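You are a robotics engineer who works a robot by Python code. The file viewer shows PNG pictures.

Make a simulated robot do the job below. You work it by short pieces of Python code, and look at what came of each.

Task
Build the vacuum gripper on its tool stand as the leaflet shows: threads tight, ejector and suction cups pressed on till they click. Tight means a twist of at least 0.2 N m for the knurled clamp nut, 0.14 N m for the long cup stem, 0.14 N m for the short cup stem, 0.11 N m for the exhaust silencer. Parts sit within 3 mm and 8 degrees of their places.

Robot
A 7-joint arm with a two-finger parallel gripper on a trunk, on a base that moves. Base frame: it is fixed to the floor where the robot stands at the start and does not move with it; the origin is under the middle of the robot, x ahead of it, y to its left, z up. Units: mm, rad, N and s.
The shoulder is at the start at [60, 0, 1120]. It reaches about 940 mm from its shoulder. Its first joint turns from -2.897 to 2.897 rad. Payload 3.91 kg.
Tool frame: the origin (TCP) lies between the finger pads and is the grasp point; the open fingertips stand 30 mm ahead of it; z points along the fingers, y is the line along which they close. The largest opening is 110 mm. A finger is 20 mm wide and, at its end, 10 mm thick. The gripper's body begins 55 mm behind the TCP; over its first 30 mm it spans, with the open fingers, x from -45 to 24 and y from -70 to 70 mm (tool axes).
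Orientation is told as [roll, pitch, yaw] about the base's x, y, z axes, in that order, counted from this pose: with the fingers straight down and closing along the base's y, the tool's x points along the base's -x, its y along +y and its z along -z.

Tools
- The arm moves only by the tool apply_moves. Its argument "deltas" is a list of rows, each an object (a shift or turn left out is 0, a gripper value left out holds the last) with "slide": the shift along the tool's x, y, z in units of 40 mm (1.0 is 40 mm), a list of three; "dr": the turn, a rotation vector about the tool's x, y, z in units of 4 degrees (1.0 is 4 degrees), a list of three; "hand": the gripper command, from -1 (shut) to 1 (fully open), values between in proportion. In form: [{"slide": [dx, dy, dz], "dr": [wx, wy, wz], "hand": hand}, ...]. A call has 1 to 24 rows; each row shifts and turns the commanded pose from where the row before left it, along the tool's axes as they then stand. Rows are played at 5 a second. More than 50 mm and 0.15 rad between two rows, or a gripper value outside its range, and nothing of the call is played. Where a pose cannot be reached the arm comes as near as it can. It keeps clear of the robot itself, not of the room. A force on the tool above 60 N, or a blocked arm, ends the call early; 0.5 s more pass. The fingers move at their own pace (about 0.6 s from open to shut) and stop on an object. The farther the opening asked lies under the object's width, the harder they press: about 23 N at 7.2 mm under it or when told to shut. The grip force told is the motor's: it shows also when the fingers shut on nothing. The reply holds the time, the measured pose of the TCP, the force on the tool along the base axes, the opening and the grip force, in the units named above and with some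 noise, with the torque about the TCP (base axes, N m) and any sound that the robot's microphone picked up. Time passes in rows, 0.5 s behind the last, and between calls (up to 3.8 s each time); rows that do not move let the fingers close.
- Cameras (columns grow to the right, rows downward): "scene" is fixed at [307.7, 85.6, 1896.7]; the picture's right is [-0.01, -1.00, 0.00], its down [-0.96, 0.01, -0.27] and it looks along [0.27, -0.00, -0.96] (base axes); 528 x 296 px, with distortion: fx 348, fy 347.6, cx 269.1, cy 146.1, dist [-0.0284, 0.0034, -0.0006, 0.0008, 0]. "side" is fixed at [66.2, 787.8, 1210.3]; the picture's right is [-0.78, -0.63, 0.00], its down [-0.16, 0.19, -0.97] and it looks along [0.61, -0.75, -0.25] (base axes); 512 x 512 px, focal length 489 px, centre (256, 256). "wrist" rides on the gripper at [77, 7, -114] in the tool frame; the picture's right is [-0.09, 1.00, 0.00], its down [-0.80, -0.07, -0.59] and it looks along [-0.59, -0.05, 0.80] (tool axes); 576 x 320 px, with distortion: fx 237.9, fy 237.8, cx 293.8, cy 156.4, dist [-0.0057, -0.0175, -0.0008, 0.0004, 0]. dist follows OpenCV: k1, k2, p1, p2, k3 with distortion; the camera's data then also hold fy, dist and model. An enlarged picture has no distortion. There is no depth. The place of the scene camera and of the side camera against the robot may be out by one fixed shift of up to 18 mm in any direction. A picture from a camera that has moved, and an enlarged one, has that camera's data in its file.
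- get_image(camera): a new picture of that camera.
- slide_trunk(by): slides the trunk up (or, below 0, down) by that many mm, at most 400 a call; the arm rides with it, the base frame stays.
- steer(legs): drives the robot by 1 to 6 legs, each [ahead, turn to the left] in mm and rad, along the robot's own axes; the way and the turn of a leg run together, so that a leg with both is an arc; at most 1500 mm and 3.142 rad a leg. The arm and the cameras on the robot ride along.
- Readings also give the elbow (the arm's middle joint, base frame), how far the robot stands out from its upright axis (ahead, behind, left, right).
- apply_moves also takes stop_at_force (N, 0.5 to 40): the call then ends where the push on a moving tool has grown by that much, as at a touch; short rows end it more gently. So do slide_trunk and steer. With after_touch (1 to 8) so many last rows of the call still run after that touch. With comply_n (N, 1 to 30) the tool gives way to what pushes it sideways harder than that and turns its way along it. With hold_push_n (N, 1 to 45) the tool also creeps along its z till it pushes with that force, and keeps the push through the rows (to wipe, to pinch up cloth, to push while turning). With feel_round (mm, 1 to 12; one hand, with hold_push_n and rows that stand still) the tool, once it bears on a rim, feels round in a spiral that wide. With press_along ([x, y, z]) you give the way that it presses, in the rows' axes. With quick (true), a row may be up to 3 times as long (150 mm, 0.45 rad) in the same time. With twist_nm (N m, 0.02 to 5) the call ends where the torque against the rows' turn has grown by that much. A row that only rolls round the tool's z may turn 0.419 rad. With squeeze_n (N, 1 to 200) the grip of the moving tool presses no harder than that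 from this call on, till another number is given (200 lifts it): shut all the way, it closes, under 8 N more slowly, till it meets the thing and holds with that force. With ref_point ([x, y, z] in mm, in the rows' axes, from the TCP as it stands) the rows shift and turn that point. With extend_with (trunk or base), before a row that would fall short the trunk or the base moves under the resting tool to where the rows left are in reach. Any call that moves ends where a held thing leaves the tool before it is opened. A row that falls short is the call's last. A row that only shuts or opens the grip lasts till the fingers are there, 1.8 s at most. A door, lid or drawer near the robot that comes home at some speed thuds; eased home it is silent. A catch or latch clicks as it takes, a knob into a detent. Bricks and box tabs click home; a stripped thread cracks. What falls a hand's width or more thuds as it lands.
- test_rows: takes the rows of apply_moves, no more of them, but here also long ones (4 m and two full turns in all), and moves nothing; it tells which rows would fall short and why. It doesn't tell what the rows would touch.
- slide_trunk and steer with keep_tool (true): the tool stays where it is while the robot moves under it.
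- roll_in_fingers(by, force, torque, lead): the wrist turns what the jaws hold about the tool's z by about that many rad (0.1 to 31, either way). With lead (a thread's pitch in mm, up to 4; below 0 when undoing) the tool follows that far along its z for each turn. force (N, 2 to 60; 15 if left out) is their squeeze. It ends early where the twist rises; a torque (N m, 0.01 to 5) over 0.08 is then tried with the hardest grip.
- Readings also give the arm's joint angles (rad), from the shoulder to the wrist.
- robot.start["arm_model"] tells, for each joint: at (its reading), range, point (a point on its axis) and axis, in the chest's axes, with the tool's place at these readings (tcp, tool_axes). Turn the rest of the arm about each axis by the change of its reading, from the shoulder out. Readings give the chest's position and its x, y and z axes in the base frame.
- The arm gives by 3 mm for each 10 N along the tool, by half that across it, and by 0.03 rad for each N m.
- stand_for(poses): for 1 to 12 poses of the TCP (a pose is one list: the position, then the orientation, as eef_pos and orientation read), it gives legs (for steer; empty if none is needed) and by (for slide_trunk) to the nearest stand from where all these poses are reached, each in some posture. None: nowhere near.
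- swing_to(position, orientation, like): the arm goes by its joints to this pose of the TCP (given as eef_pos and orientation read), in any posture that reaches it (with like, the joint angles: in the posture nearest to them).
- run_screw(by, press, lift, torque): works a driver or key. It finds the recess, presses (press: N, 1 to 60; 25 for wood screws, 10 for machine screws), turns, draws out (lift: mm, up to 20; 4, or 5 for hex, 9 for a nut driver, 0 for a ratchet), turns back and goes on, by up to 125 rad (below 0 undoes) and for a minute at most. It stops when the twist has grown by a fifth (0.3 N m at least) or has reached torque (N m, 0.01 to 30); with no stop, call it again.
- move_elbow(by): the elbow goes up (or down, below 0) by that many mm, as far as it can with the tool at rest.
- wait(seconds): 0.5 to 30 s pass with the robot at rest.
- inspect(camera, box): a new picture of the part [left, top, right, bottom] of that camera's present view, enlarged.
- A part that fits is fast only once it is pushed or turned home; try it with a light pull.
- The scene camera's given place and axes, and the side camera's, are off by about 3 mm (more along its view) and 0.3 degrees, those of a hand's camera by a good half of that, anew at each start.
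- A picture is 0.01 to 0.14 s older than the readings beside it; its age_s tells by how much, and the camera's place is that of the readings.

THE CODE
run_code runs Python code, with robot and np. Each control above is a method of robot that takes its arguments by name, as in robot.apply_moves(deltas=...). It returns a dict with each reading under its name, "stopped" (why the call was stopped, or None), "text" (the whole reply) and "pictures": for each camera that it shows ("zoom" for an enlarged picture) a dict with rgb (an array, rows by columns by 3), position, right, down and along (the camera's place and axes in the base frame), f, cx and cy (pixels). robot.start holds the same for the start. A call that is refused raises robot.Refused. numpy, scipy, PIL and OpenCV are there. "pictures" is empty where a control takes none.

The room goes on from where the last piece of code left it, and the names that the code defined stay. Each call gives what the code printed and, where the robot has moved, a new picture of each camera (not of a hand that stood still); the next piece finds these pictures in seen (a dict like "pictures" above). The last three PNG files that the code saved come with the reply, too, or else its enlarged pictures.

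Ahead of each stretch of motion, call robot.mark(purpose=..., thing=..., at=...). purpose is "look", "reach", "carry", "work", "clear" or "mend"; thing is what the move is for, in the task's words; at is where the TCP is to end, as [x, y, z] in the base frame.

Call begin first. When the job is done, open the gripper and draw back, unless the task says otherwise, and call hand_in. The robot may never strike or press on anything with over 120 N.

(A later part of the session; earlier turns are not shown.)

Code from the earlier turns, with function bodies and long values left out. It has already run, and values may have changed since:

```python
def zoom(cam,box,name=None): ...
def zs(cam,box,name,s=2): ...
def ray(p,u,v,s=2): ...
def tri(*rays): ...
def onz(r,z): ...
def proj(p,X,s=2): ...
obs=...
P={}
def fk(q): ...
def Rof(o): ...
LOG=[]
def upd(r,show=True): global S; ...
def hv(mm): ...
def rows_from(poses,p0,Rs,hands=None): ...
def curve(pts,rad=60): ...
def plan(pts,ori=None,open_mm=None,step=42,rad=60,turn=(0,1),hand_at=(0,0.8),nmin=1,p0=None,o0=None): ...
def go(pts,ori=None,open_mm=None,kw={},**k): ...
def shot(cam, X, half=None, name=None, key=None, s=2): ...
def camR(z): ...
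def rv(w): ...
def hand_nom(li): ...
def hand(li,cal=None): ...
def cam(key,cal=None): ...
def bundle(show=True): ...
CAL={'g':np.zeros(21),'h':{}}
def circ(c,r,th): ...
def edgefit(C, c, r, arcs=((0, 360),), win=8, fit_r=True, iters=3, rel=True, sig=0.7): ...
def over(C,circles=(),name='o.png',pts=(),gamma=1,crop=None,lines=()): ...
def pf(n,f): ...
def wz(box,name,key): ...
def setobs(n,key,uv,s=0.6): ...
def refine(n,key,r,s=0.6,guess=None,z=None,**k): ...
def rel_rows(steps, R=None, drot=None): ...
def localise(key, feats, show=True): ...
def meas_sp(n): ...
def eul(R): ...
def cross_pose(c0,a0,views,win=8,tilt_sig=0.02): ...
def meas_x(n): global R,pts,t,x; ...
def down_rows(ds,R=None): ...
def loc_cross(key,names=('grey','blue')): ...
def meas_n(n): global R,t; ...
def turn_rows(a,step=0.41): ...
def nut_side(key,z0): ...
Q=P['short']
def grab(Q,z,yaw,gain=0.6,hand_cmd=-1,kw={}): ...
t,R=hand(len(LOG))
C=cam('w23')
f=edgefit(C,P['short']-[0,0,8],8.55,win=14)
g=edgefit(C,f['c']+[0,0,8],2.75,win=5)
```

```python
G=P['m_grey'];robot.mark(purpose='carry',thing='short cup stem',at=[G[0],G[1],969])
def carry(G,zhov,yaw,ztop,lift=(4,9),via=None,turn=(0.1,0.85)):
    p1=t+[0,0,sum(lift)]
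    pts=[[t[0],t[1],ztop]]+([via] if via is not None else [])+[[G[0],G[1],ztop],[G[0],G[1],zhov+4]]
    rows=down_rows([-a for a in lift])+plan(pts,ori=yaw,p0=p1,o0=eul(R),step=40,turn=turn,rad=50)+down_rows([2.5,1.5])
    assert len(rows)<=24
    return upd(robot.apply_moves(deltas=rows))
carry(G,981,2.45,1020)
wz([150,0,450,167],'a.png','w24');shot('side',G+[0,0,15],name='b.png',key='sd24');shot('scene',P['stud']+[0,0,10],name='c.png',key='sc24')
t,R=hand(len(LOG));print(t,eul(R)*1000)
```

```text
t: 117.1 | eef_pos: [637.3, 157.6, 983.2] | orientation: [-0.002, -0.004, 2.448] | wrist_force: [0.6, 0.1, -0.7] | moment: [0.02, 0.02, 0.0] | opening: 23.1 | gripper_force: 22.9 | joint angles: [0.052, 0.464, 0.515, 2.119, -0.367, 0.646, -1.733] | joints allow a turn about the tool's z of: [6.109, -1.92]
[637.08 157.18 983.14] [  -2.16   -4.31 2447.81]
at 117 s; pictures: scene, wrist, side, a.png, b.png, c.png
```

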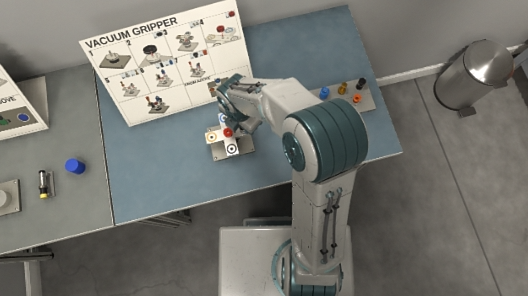

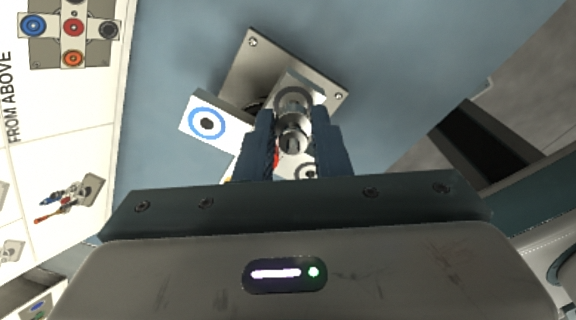

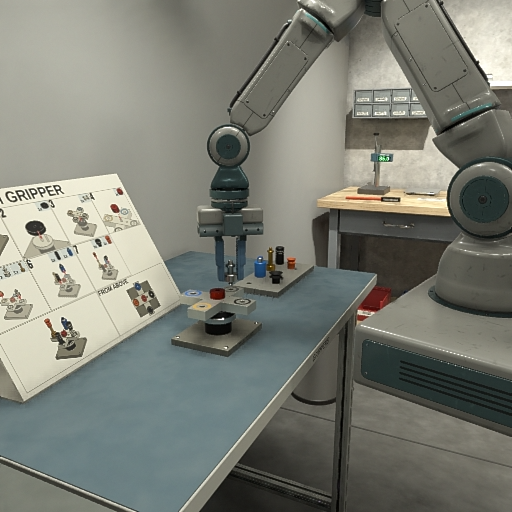

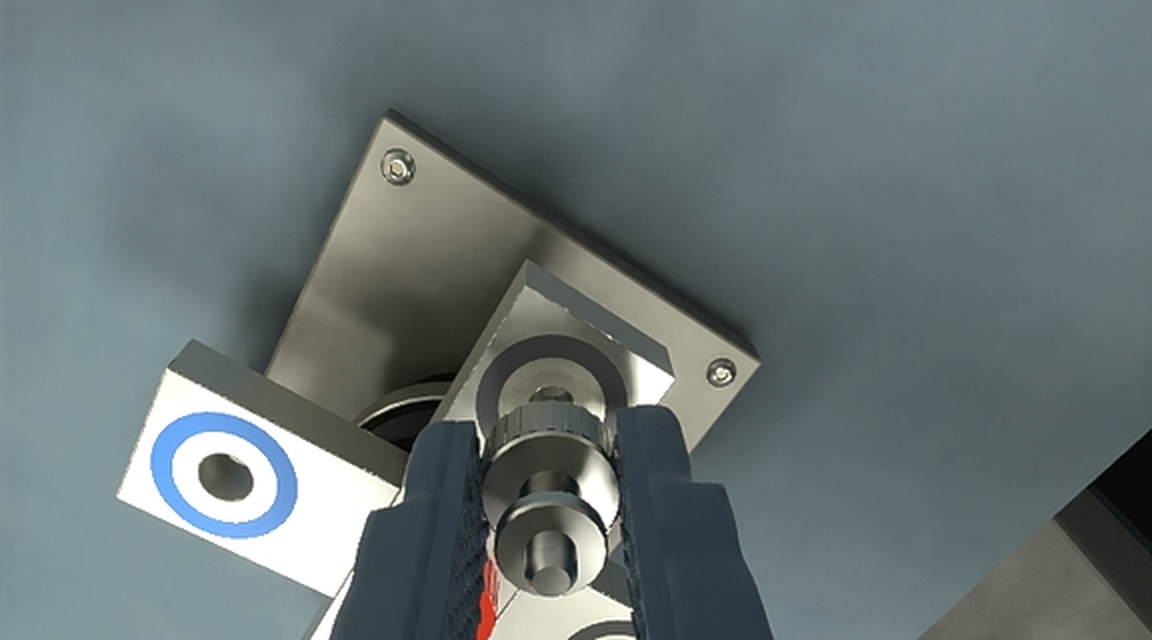

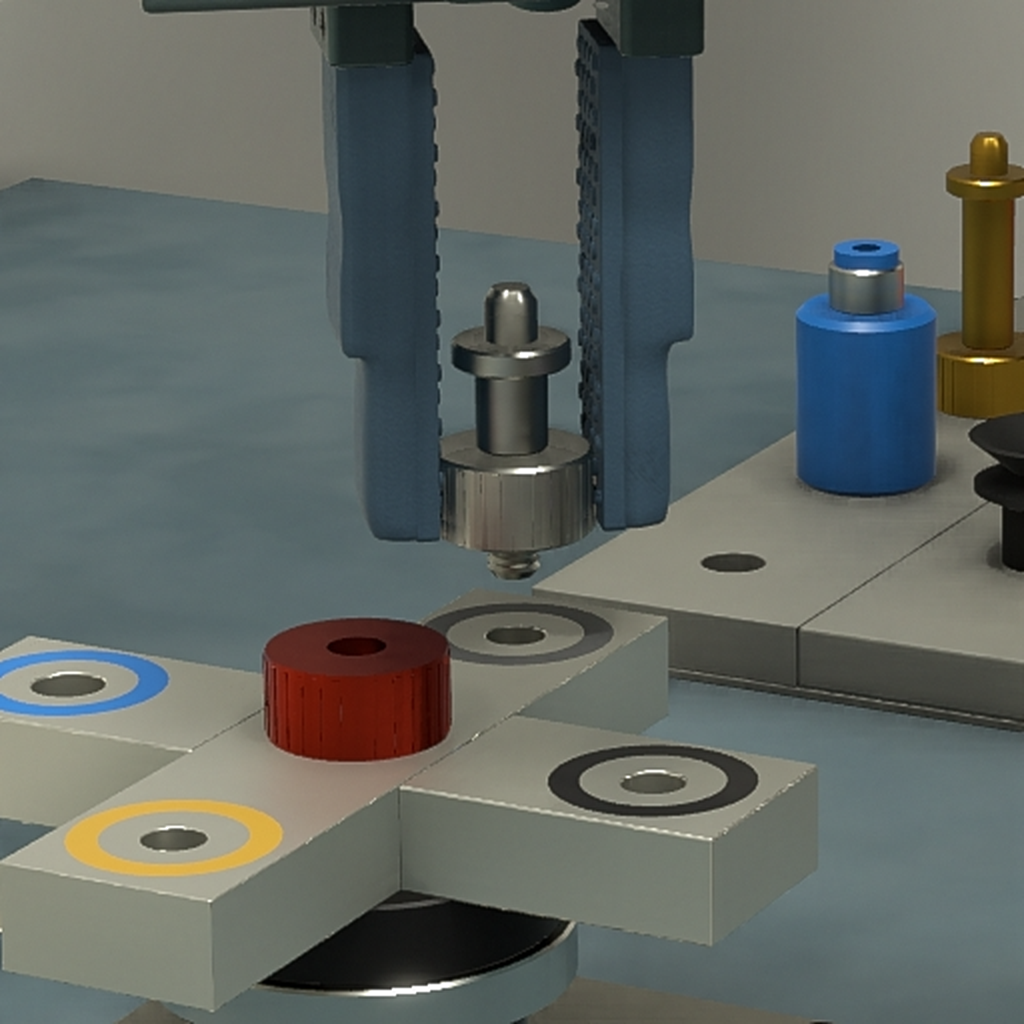

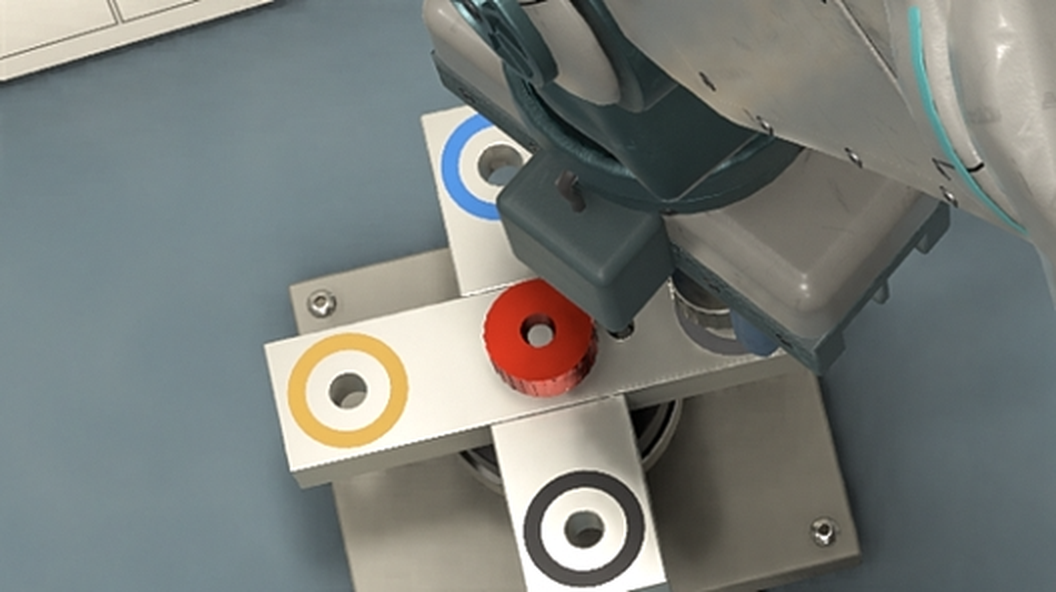

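```python
def loc_rings(key,spec):
    C=cam(key);fs=[]
    for n,arcs in spec:
        f=edgefit(C,P['m_'+n],14.87,arcs=arcs,win=12,fit_r=False,iters=4);fs.append((P['m_'+n],f['uv'],0.6 if arcs==FULL else 1.0))
        if f['med']>0.6 or f['n']<25: print('poor ring',n,f['med'],f['n'])
    localise(key,fs)
FULL=((0,360),)
def meas_part(n,G,spec,circ_w,circ_s,box=(160,40,400,173),pic=True):
    # circ_w / circ_s: (tool z, radius, arcs) of the circle used in the wrist / side picture
    global t,R
    wz(list(box),None,'w%d'%n);shot('side',G+[0,0,15],key='sd%d'%n)
    loc_rings('w%d'%n,spec);t,R=hand(len(LOG));C=cam('w%d'%n);D=cam('sd%d'%n)
    a=edgefit(C,t+R@[0,0,circ_w[0]],circ_w[1],arcs=circ_w[2],win=7,fit_r=False);b=edgefit(D,t+R@[0,0,circ_s[0]],circ_s[1],arcs=circ_s[2],win=6,fit_r=False)
    o,d=ray(D,*b['uv']);X,e=tri(ray(C,*a['uv']),(o+R@[0,0,circ_w[0]-circ_s[0]],d))
    print('hand',t,eul(R)*1000,'in hand',R.T@(X-t),'off',X-G,e,a['med'],b['med'])
    if pic: over(C,[(a['c'],a['r'])],'a.png');over(D,[(b['c'],b['r'])],'b.png',crop=(256,156,768,768))
    return X
X=meas_part(24,G,[('blue',FULL),('grey',((-80,80),))],(-6.3,2.8,FULL),(1.9,8.8,((70,140),(220,290))))
```

```text
hand corr [-1.07 -0.18 -0.61 -0.07  0.14  0.22] [ 0.49  0.12 -0.49 -0.14]
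hand [636.01 157.   982.53] [  -2.02   -4.37 2448.03] in hand [-0.77 -0.03 -5.52] off [-1.69  1.83 55.41] [0.02, 0.02] 0.2599394554099825 0.2859716265104448
at 117 s; pictures: a.png, b.png
```

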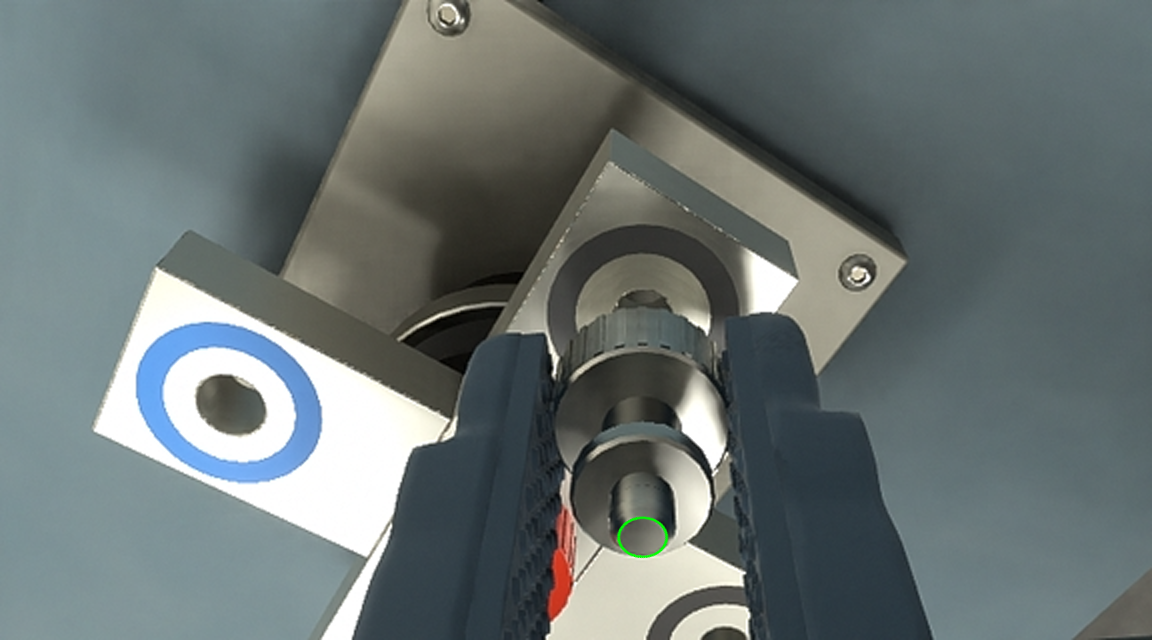

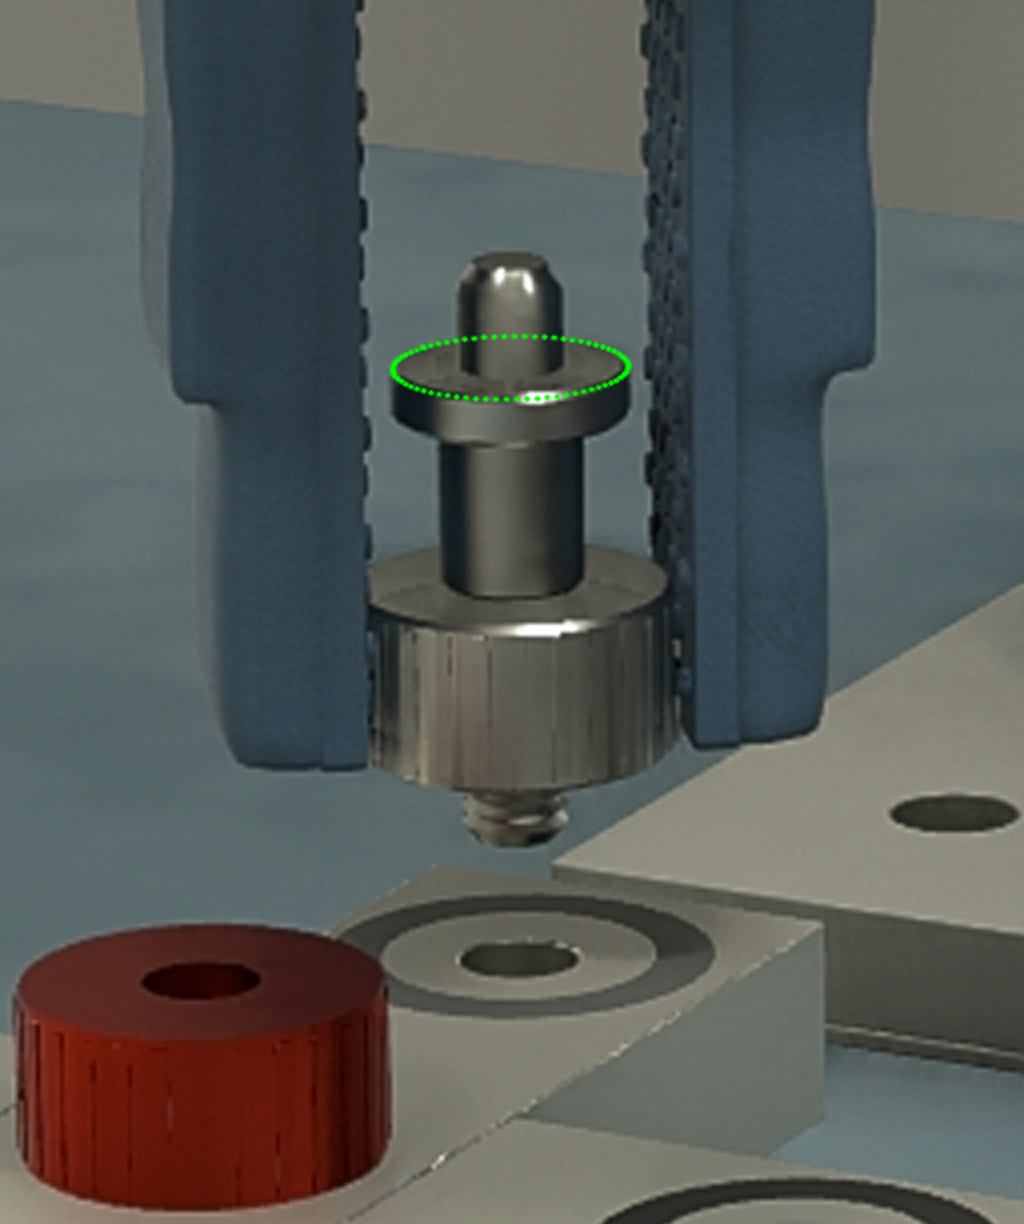

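```python
rows=rel_rows([[0.95,-1.15,-3],[0,0,-3],[0,0,-2.5],[0,0,-2]]+[[0,0,-1.3]]*4,R,[0.001,0.002,0])
r=upd(robot.apply_moves(deltas=rows,stop_at_force=5))
X=meas_part(25,G,[('blue',FULL),('grey',((-70,70),))],(-5.5,2.8,FULL),(2.7,8.8,((70,140),(220,290))))
```

```text
t: 119.1 | eef_pos: [636.8, 155.8, 969.3] | orientation: [0.0, -0.004, 2.448] | wrist_force: [0.2, -0.1, -0.1] | moment: [-0.07, 0.04, -0.01] | opening: 23.1 | gripper_force: 22.6 | joint angles: [0.04, 0.49, 0.497, 2.121, -0.389, 0.62, -1.719] | joints allow a turn about the tool's z of: [6.109, -1.92] | stopped in row 8: the force on the tool changed by as much as was asked; the commanded pose now lies on the row's line, as far along as the tool got
STOPPED stopped in row 8: the force on the tool changed by as much as was asked; the commanded pose now lies on the row's line, as far along as the tool got
hand corr [ 0.29 -0.43  0.11  0.13 -0.13  0.26] [-0.07  0.46  0.14 -0.83]
hand [637.14 155.65 969.75] [  -0.72   -3.71 2447.97] in hand [-0.2   0.05 -5.83] off [-0.17  0.07 42.94] [0.08, 0.08] 0.25040815509188863 0.4677731795804924
at 119 s; pictures: scene, wrist, side, a.png, b.png
```

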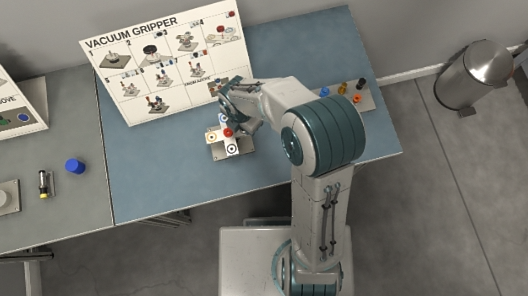

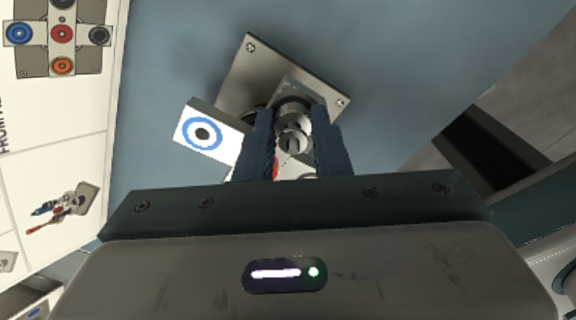

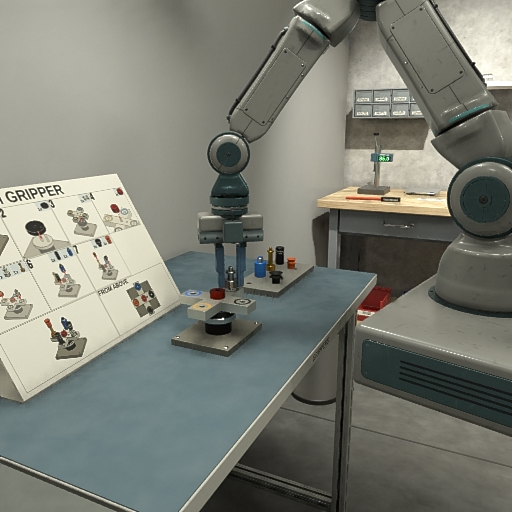

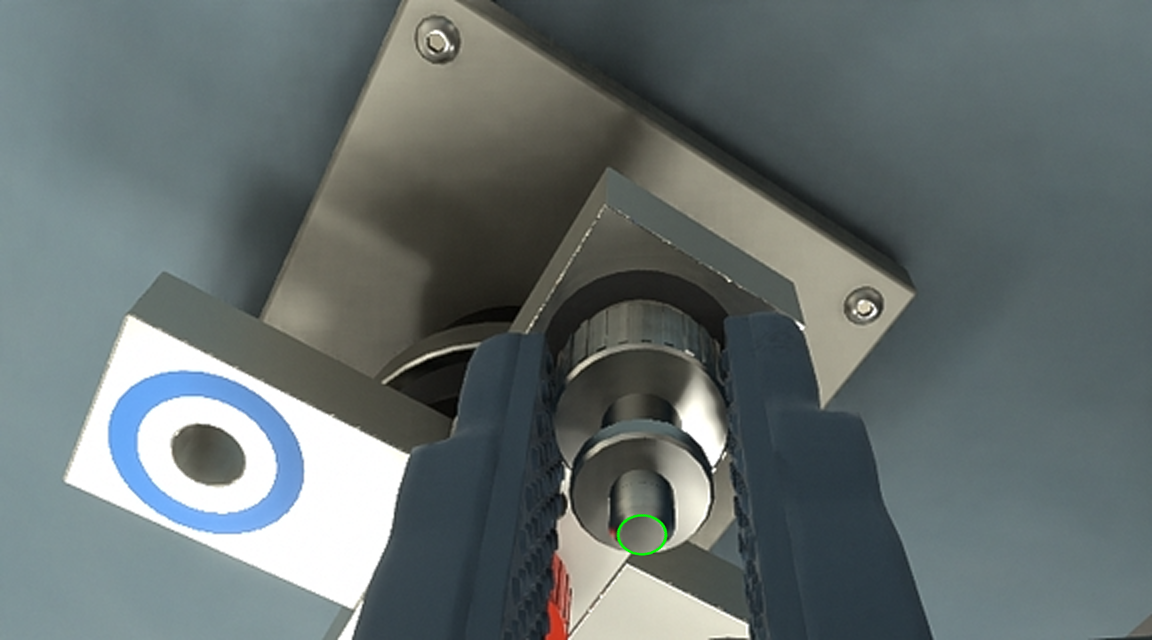

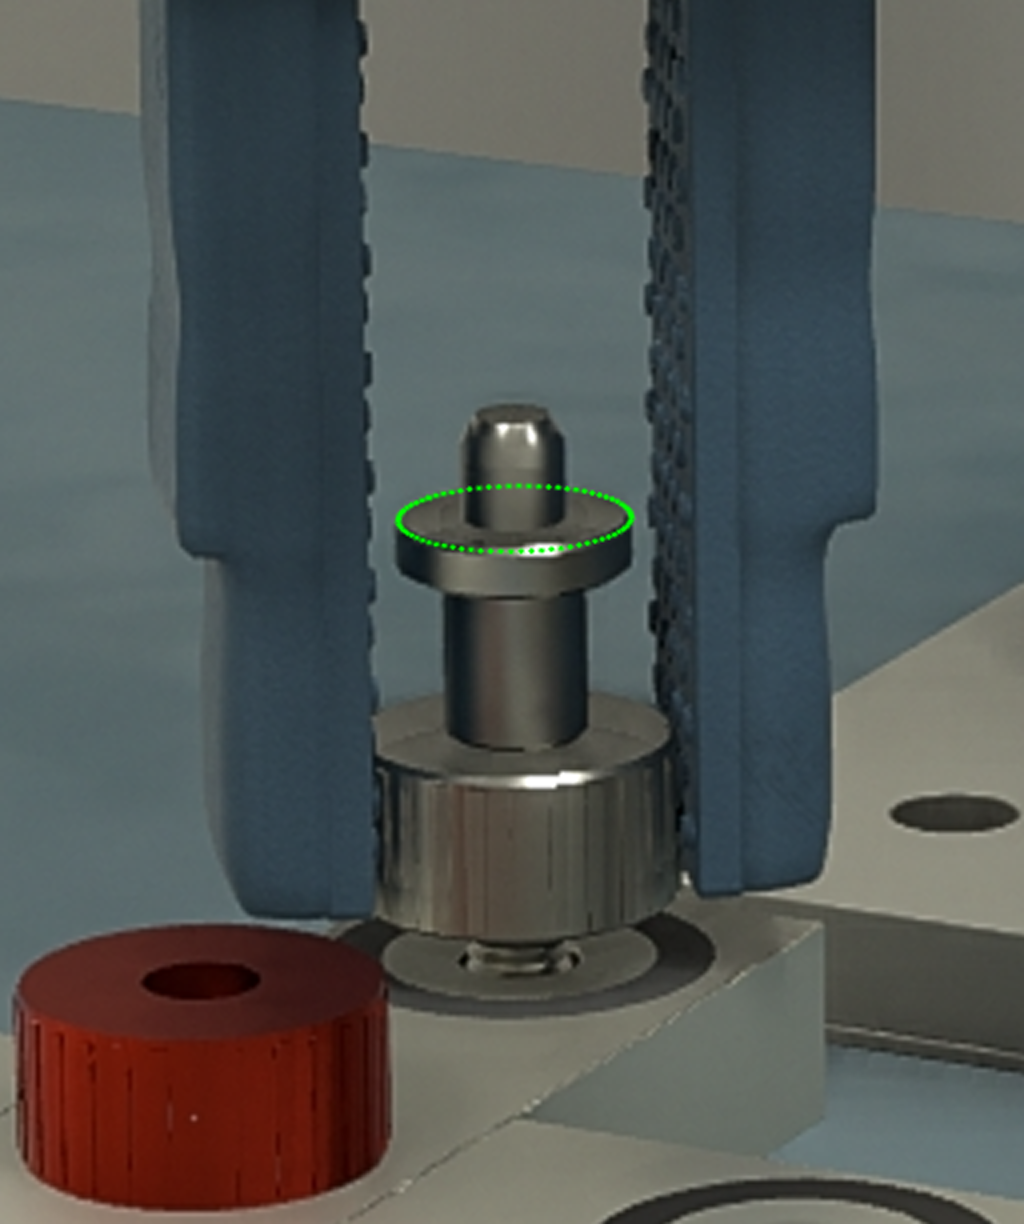

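```python
robot.mark(purpose='work',thing='short cup stem',at=[G[0],G[1],964.5])
r=upd(robot.apply_moves(deltas=[{}]+turn_rows(3.5),hold_push_n=5,twist_nm=0.12))
X=meas_part(26,G,[('blue',FULL),('blk',FULL)],(-5.8,2.8,FULL),(2.4,8.8,((70,140),(220,290))),box=(140,10,440,177))
```

```text
t: 121.8 | eef_pos: [637.7, 155.7, 968.3] | orientation: [0.002, -0.001, -1.052] | wrist_force: [-1.7, 0.3, 5.6] | moment: [-0.01, 0.03, 0.03] | opening: 23.1 | gripper_force: 23.0 | joint angles: [-0.689, 0.469, -0.37, 2.122, 0.297, 0.597, 1.162] | joints allow a turn about the tool's z of: [2.618, -5.411]
hand corr [-1.14 -0.2   0.22 -0.12  0.62  3.18] [ 0.61 -2.69 -0.76  2.44]
hand [636.85 155.71 969.08] [    1.64    -0.42 -1048.67] in hand [-0.02  0.12 -5.8 ] off [-0.19  0.09 42.23] [0.12, 0.12] 0.4571796807327284 0.7845293140518608
at 122 s; pictures: scene, wrist, side, a.png, b.png
```

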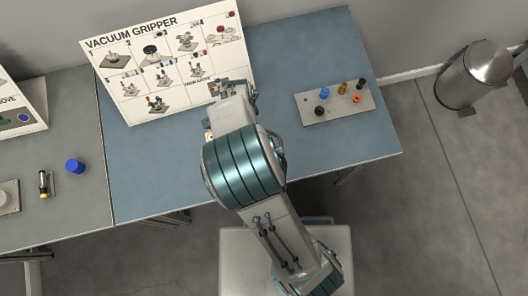

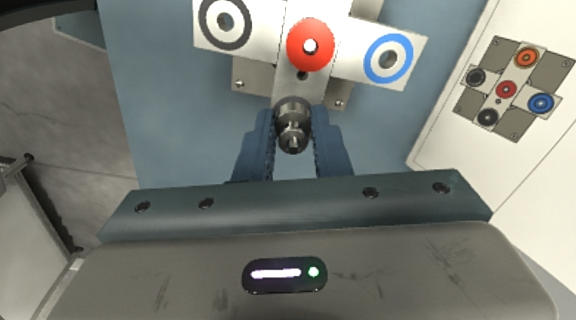

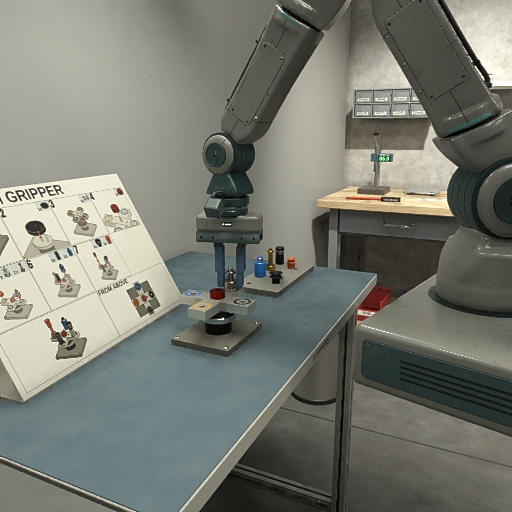

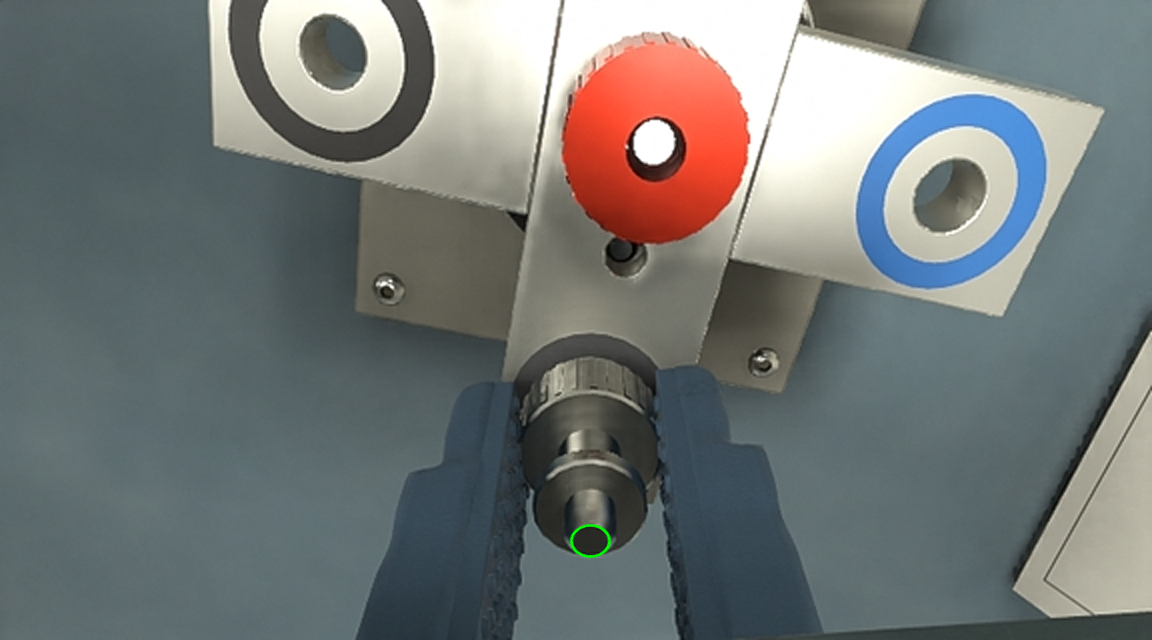

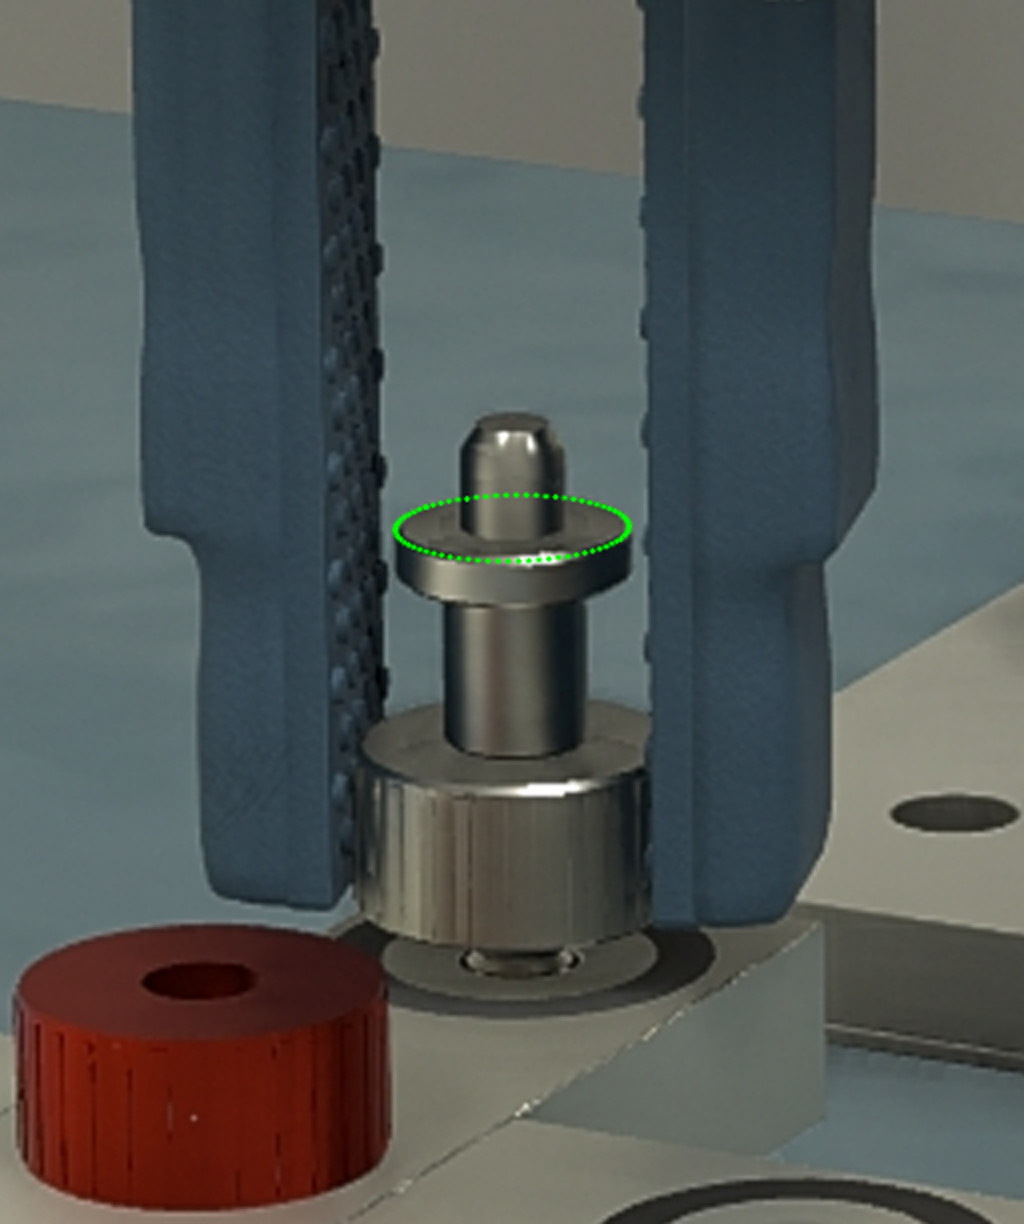

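```python
r=upd(robot.roll_in_fingers(by=29,force=15,torque=0.2,lead=0.9))
wz([140,0,440,167],'a.png','w27');shot('side',G+[0,0,15],name='b.png',key='sd27');print(hand(len(LOG))[0])
```

```text
t: 173.5 | eef_pos: [638.1, 155.8, 963.7] | orientation: [-0.007, 0.011, -0.555] | wrist_force: [0.5, 0.7, 0.3] | mean force: [-0.16, -0.31, 0.15] | moment: [0.04, 0.0, -0.03] | opening: 37.5 | gripper_force: 0.1 | joint angles: [-0.536, 0.464, -0.19, 2.115, 0.164, 0.586, 0.784] | fingers rolled: 21.38 | strokes: 10 | stopped: the twist at the wrist rose to the torque asked for
STOPPED the twist at the wrist rose to the torque asked for
[638.31 155.78 964.62]
at 174 s; pictures: scene, wrist, side, a.png, b.png
```

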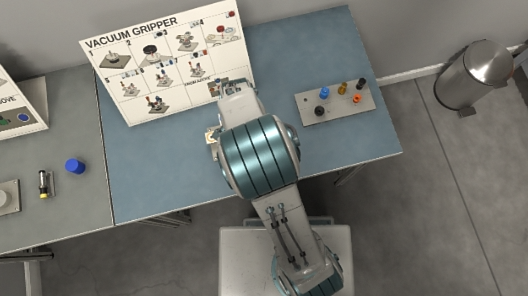

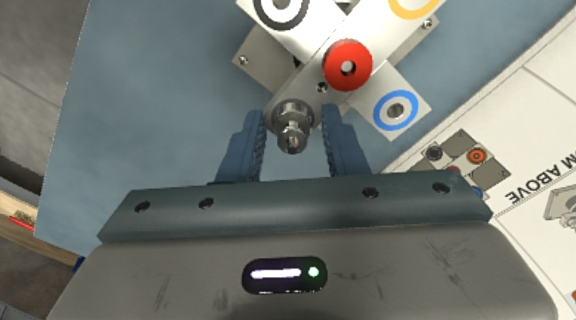

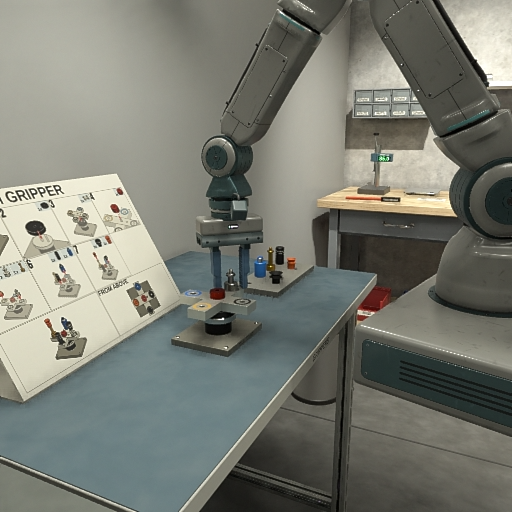

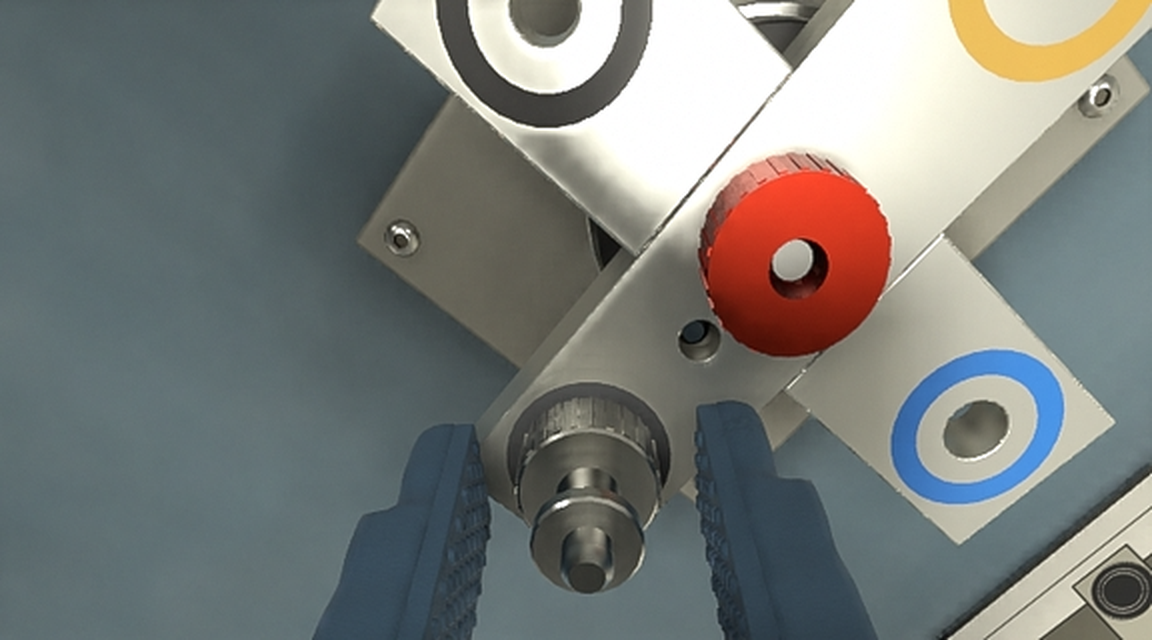

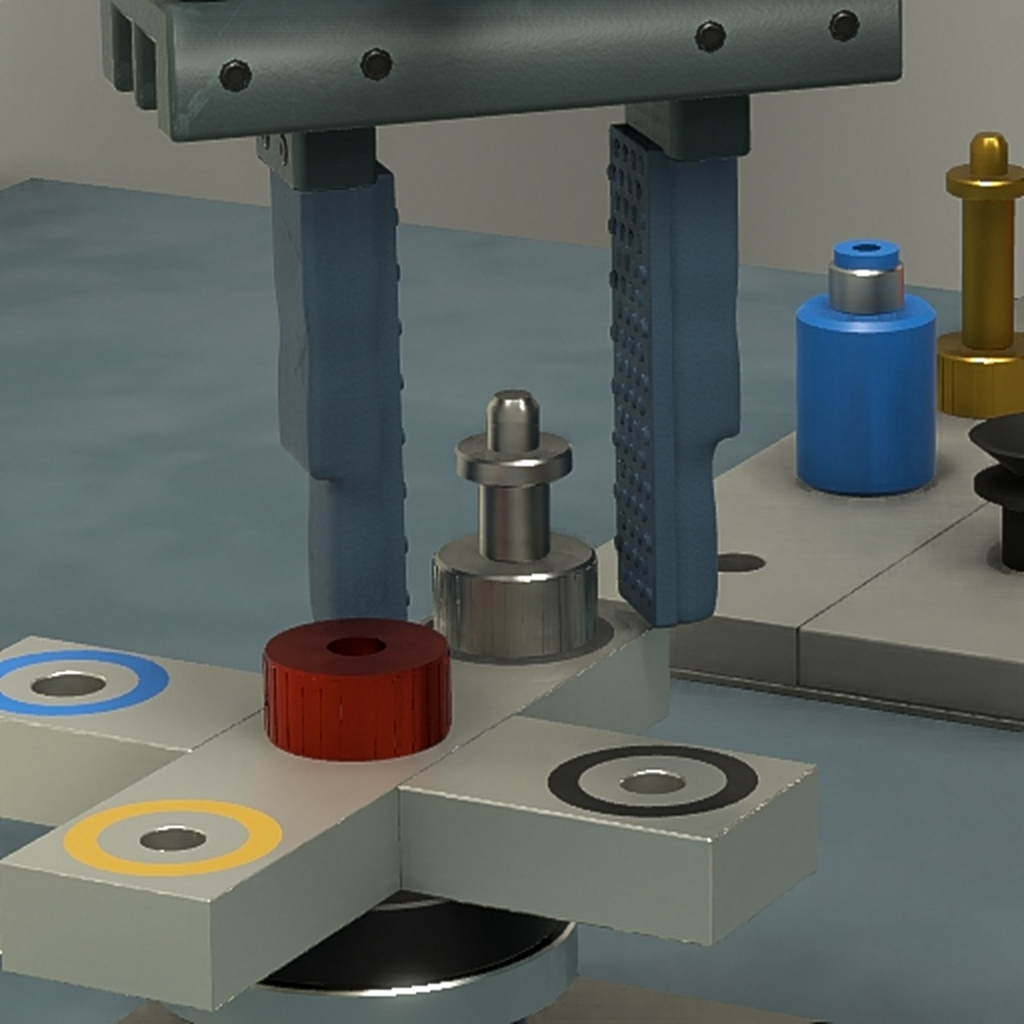

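```python
def axis_z(key,G,z0,r_,arcs=FULL,win=7):
    D=cam(key);b=edgefit(D,np.r_[G[:2],z0],r_,arcs=arcs,win=win,fit_r=False)
    X,e=tri(ray(D,*b['uv']),(G,np.array([0,0,1.])));print('z',X[2].round(2),'over cross',(X[2]-G[2]).round(2),e,round(b['med'],2));return X[2]
COL=((70,140),(220,290))
axis_z('sd27',G,962.5,8.8,COL);axis_z('sd27',G,945.6,12,((-60,60),));axis_z('sd27',G,932.7,12.2,((-70,70),))
t,R=hand(len(LOG));Q=P['long']
robot.mark(purpose='reach',thing='long cup stem',at=[Q[0],Q[1],906])
e=eul(R);e[:2]*=0.7
go([[t[0]-0.5,t[1],1040],[Q[0],Q[1],1025],[Q[0],Q[1],930]],ori=1.8,open_mm=43,hand_at=(0.15,1),turn=(0.08,0.9),rad=45,p0=t,o0=e)
shot('wrist',Q-[0,0,22],half=80,name='a.png',key='w28');shot('side',Q-[0,0,20],name='b.png',key='sd28')
t,R=hand(len(LOG));print(t,eul(R)*1000)
shot('scene',P['stud'],key='sc28',name='c.png');shot('side',P['stud'],key='sd28s')
for n in['gold','blk','blue']:
    for key in['sc28','sd28s']: print(n,key,edgefit(cam(key),P['m_'+n],14.86,win=3)['c']-P['m_'+n])
C=cam('w28');f=edgefit(C,Q-[0,0,8],8.55,win=14);pf('collar',f);g=edgefit(C,f['c']+[0,0,8],2.75,win=5);pf('tip',g);k=edgefit(C,f['c']-[0,0,37],11.7,arcs=((-100,100),),win=6);pf('kn',k);print(R.T@(f['c']-t),R.T@(g['c']-t),R.T@(k['c']-t))
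```

```text
z 962.37 over cross 29.73 [0.16, 0.16] 0.55
z 945.69 over cross 13.04 [0.03, 0.03] 0.23
z 931.62 over cross -1.02 [0.03, 0.03] 0.47
t: 178.3 | eef_pos: [782.2, -149.7, 927.6] | orientation: [0.006, -0.002, 1.806] | wrist_force: [-0.3, 0.4, -0.2] | moment: [-0.01, -0.01, 0.01] | opening: 43.2 | gripper_force: 0.1 | joint angles: [0.408, 0.782, 0.19, 1.63, -0.201, 0.754, -1.929] | joints allow a turn about the tool's z of: [5.934, -1.571]
[ 782.15 -149.91  927.7 ] [   5.7    -0.57 1805.56]
gold sc28 [0.07 0.05 0.  ]
gold sd28s [0.11 0.01 0.  ]
blk sc28 [-0.05  0.12  0.  ]
blk sd28s [0.   0.06 0.  ]
blue sc28 [ 0.06 -0.13  0.  ]
blue sd28s [-0.02 -0.07  0.  ]
collar [ 780.65 -150.68  923.24] r 8.89 uv [577.01 389.8 ] med 0.39 120
tip [ 780.58 -150.25  931.24] r 2.84 uv [578.86 449.02] med 0.31 108
kn [ 780.8  -150.78  886.24] r 11.94 uv [569.11 189.28] med 0.56 52
[0.4  1.61 4.47] [-0.03  1.63 -3.53] [ 0.56  1.27 41.47]
at 178 s; pictures: scene, wrist, side, a.png, b.png, c.png
```

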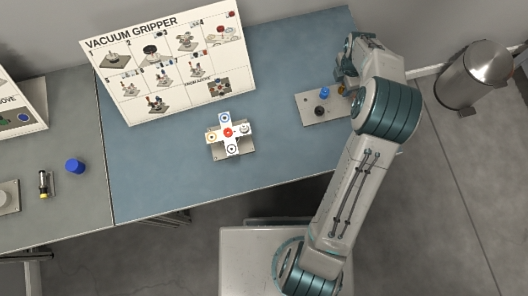

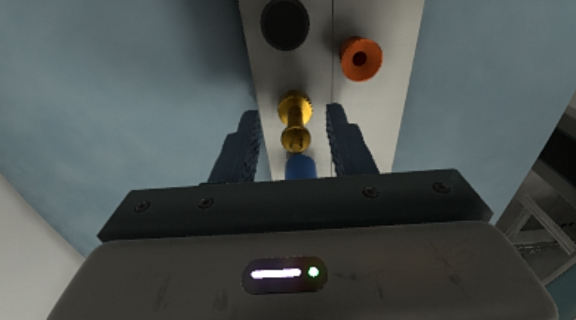

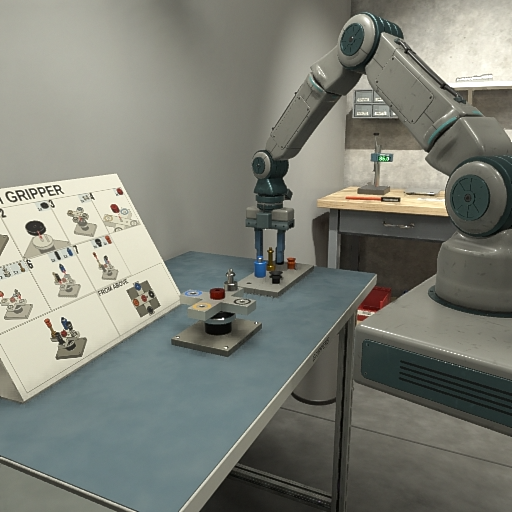

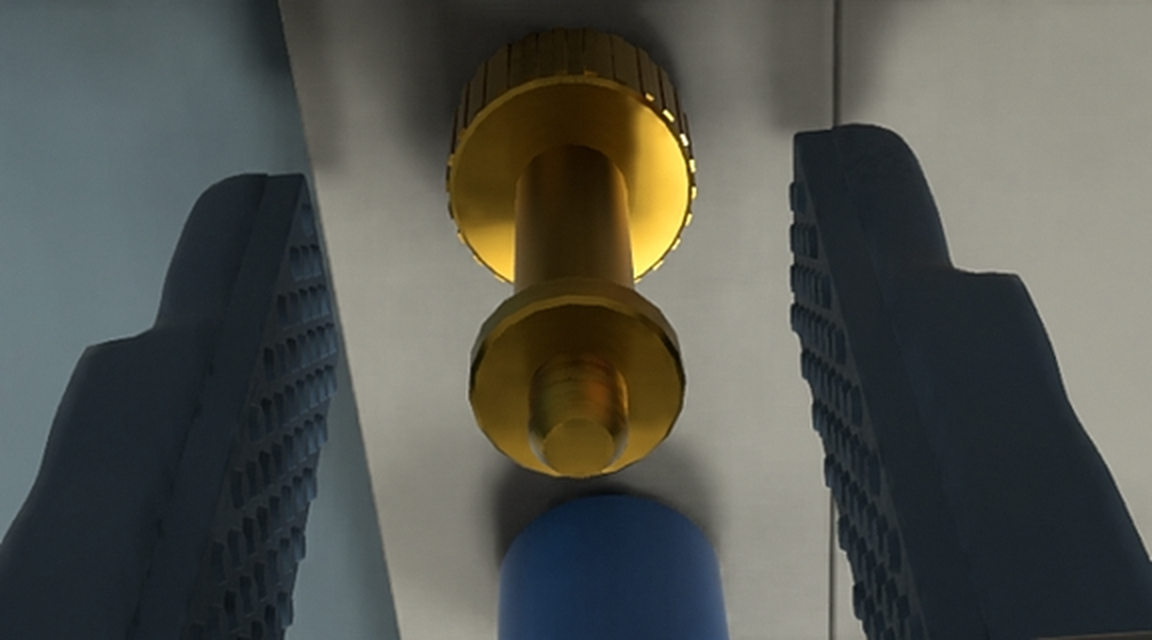

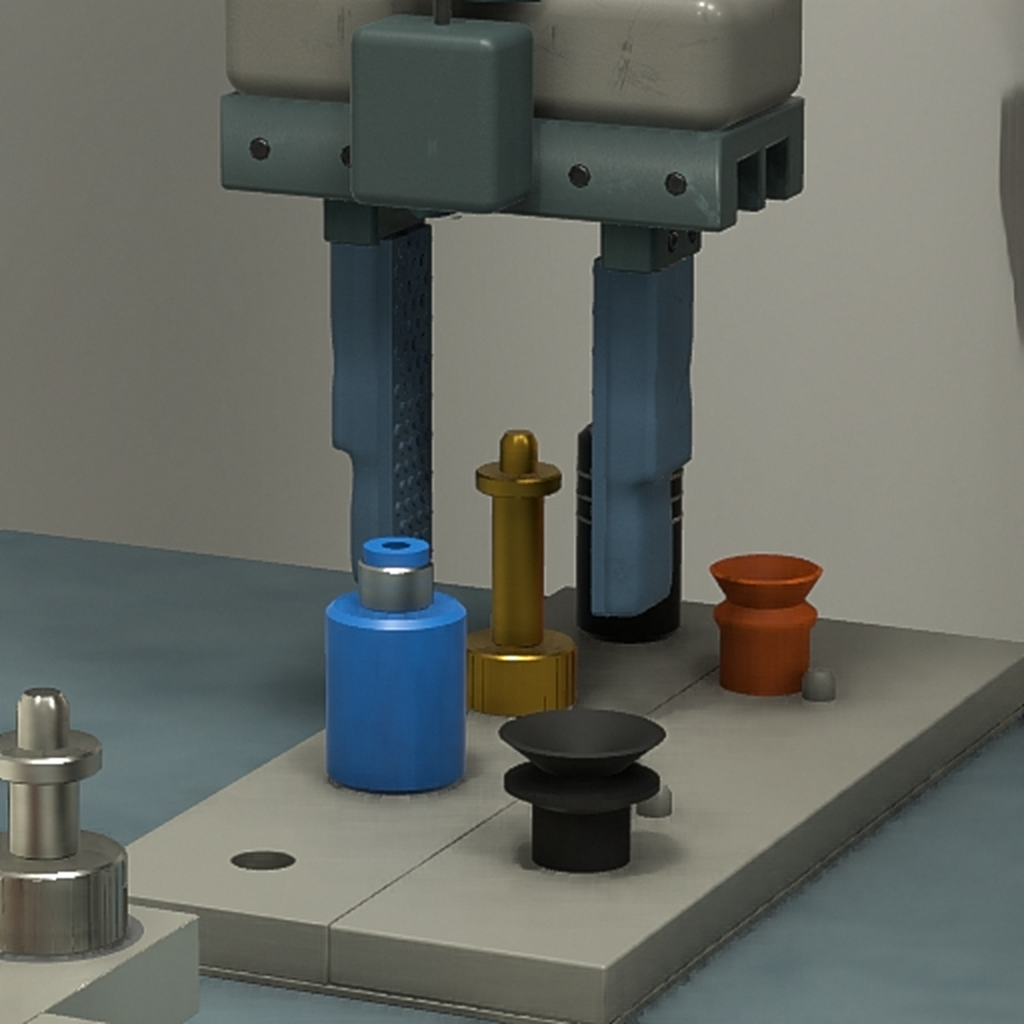

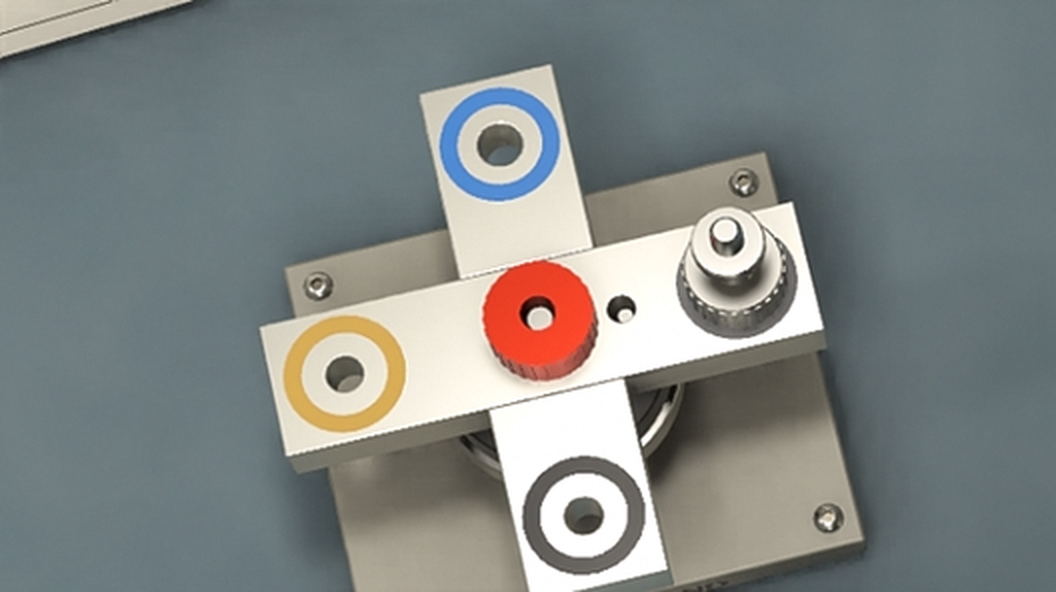

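```python
wz([230,0,410,100],None,'w28b')
refine('cupO','w28b',12,win=10,arcs=((70,290),),s=1);refine('cupO','sc_tray',12,win=3,arcs=((80,280),));refine('cupO','sd_tray',12,win=3,arcs=((80,280),),fit_r=False);refine('cupO','w2_tr',12,win=8,arcs=((80,280),),fit_r=False,s=1.2)
setobs('long','w28',g['uv'],2);obs['long']=[(k_,u,v,2) for k_,u,v,*_ in obs['long']]
bundle(False);t,R=hand(len(LOG));print(t,P['long'],P['cupO'],P['t_nl'])
C=cam('w28');k=edgefit(C,P['long']-[0,0,45],11.8,arcs=((-100,100),),win=8);print(k['c'],R.T@(k['c']-t))
assert np.linalg.norm(k['c'][:2]-t[:2])<3 and abs(t[2]-928.5)<2
grab(k['c'],906.2,1.803,gain=0.7)
shot('wrist',Q-[0,0,25],half=85,name='a.png',key='w29');shot('side',Q-[0,0,20],name='b.png',key='sd29')
t,R=hand(len(LOG));print(t,eul(R)*1000)
C=cam('w29');f=edgefit(C,np.r_[t[:2],Q[2]-8],8.8,win=14);pf('collar',f);k=edgefit(C,f['c']-[0,0,37],11.7,arcs=((-70,70),),win=6);pf('kn',k);print(R.T@(f['c']-t),R.T@(k['c']-t))
```

```text
cupO w28b [ 747.91 -193.94  898.47] r 11.98 uv [840.62 399.9 ] med 0.14 74
cupO sc_tray [ 747.73 -194.09  898.47] r 12.08 uv [771.2  266.71] med 0.22 58
cupO sd_tray [ 747.37 -193.68  898.47] r 12.00 uv [731.26 272.27] med 0.53 67
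cupO w2_tr [ 747.55 -193.78  898.47] r 12.00 uv [297.29 373.36] med 0.24 66
[ 782.15 -150.12  927.86] [ 780.62 -150.44  931.39] [ 747.77 -194.08  898.29] [664.19 -24.85 872.93]
[ 780.94 -150.6   886.39] [ 0.21  1.04 41.47]
t: 180.3 | eef_pos: [780.1, -149.9, 907.3] | orientation: [0.006, -0.002, 1.804] | wrist_force: [-1.2, -0.4, 0.9] | moment: [-0.01, -0.02, 0.0] | opening: 23.4 | gripper_force: 23.0 | joint angles: [0.403, 0.815, 0.185, 1.637, -0.209, 0.712, -1.92] | joints allow a turn about the tool's z of: [5.934, -1.745]
[ 779.68 -150.16  907.02] [   5.79   -1.45 1804.4 ]
collar [ 779.91 -150.93  923.24] r 8.56 uv [593.21 423.06] med 0.65 109
kn [ 779.84 -151.06  886.24] r 11.78 uv [590.61 185.41] med 0.19 45
[  0.78   0.05 -16.22] [ 0.94 -0.07 20.78]
at 180 s; pictures: scene, wrist, side, a.png, b.png
```

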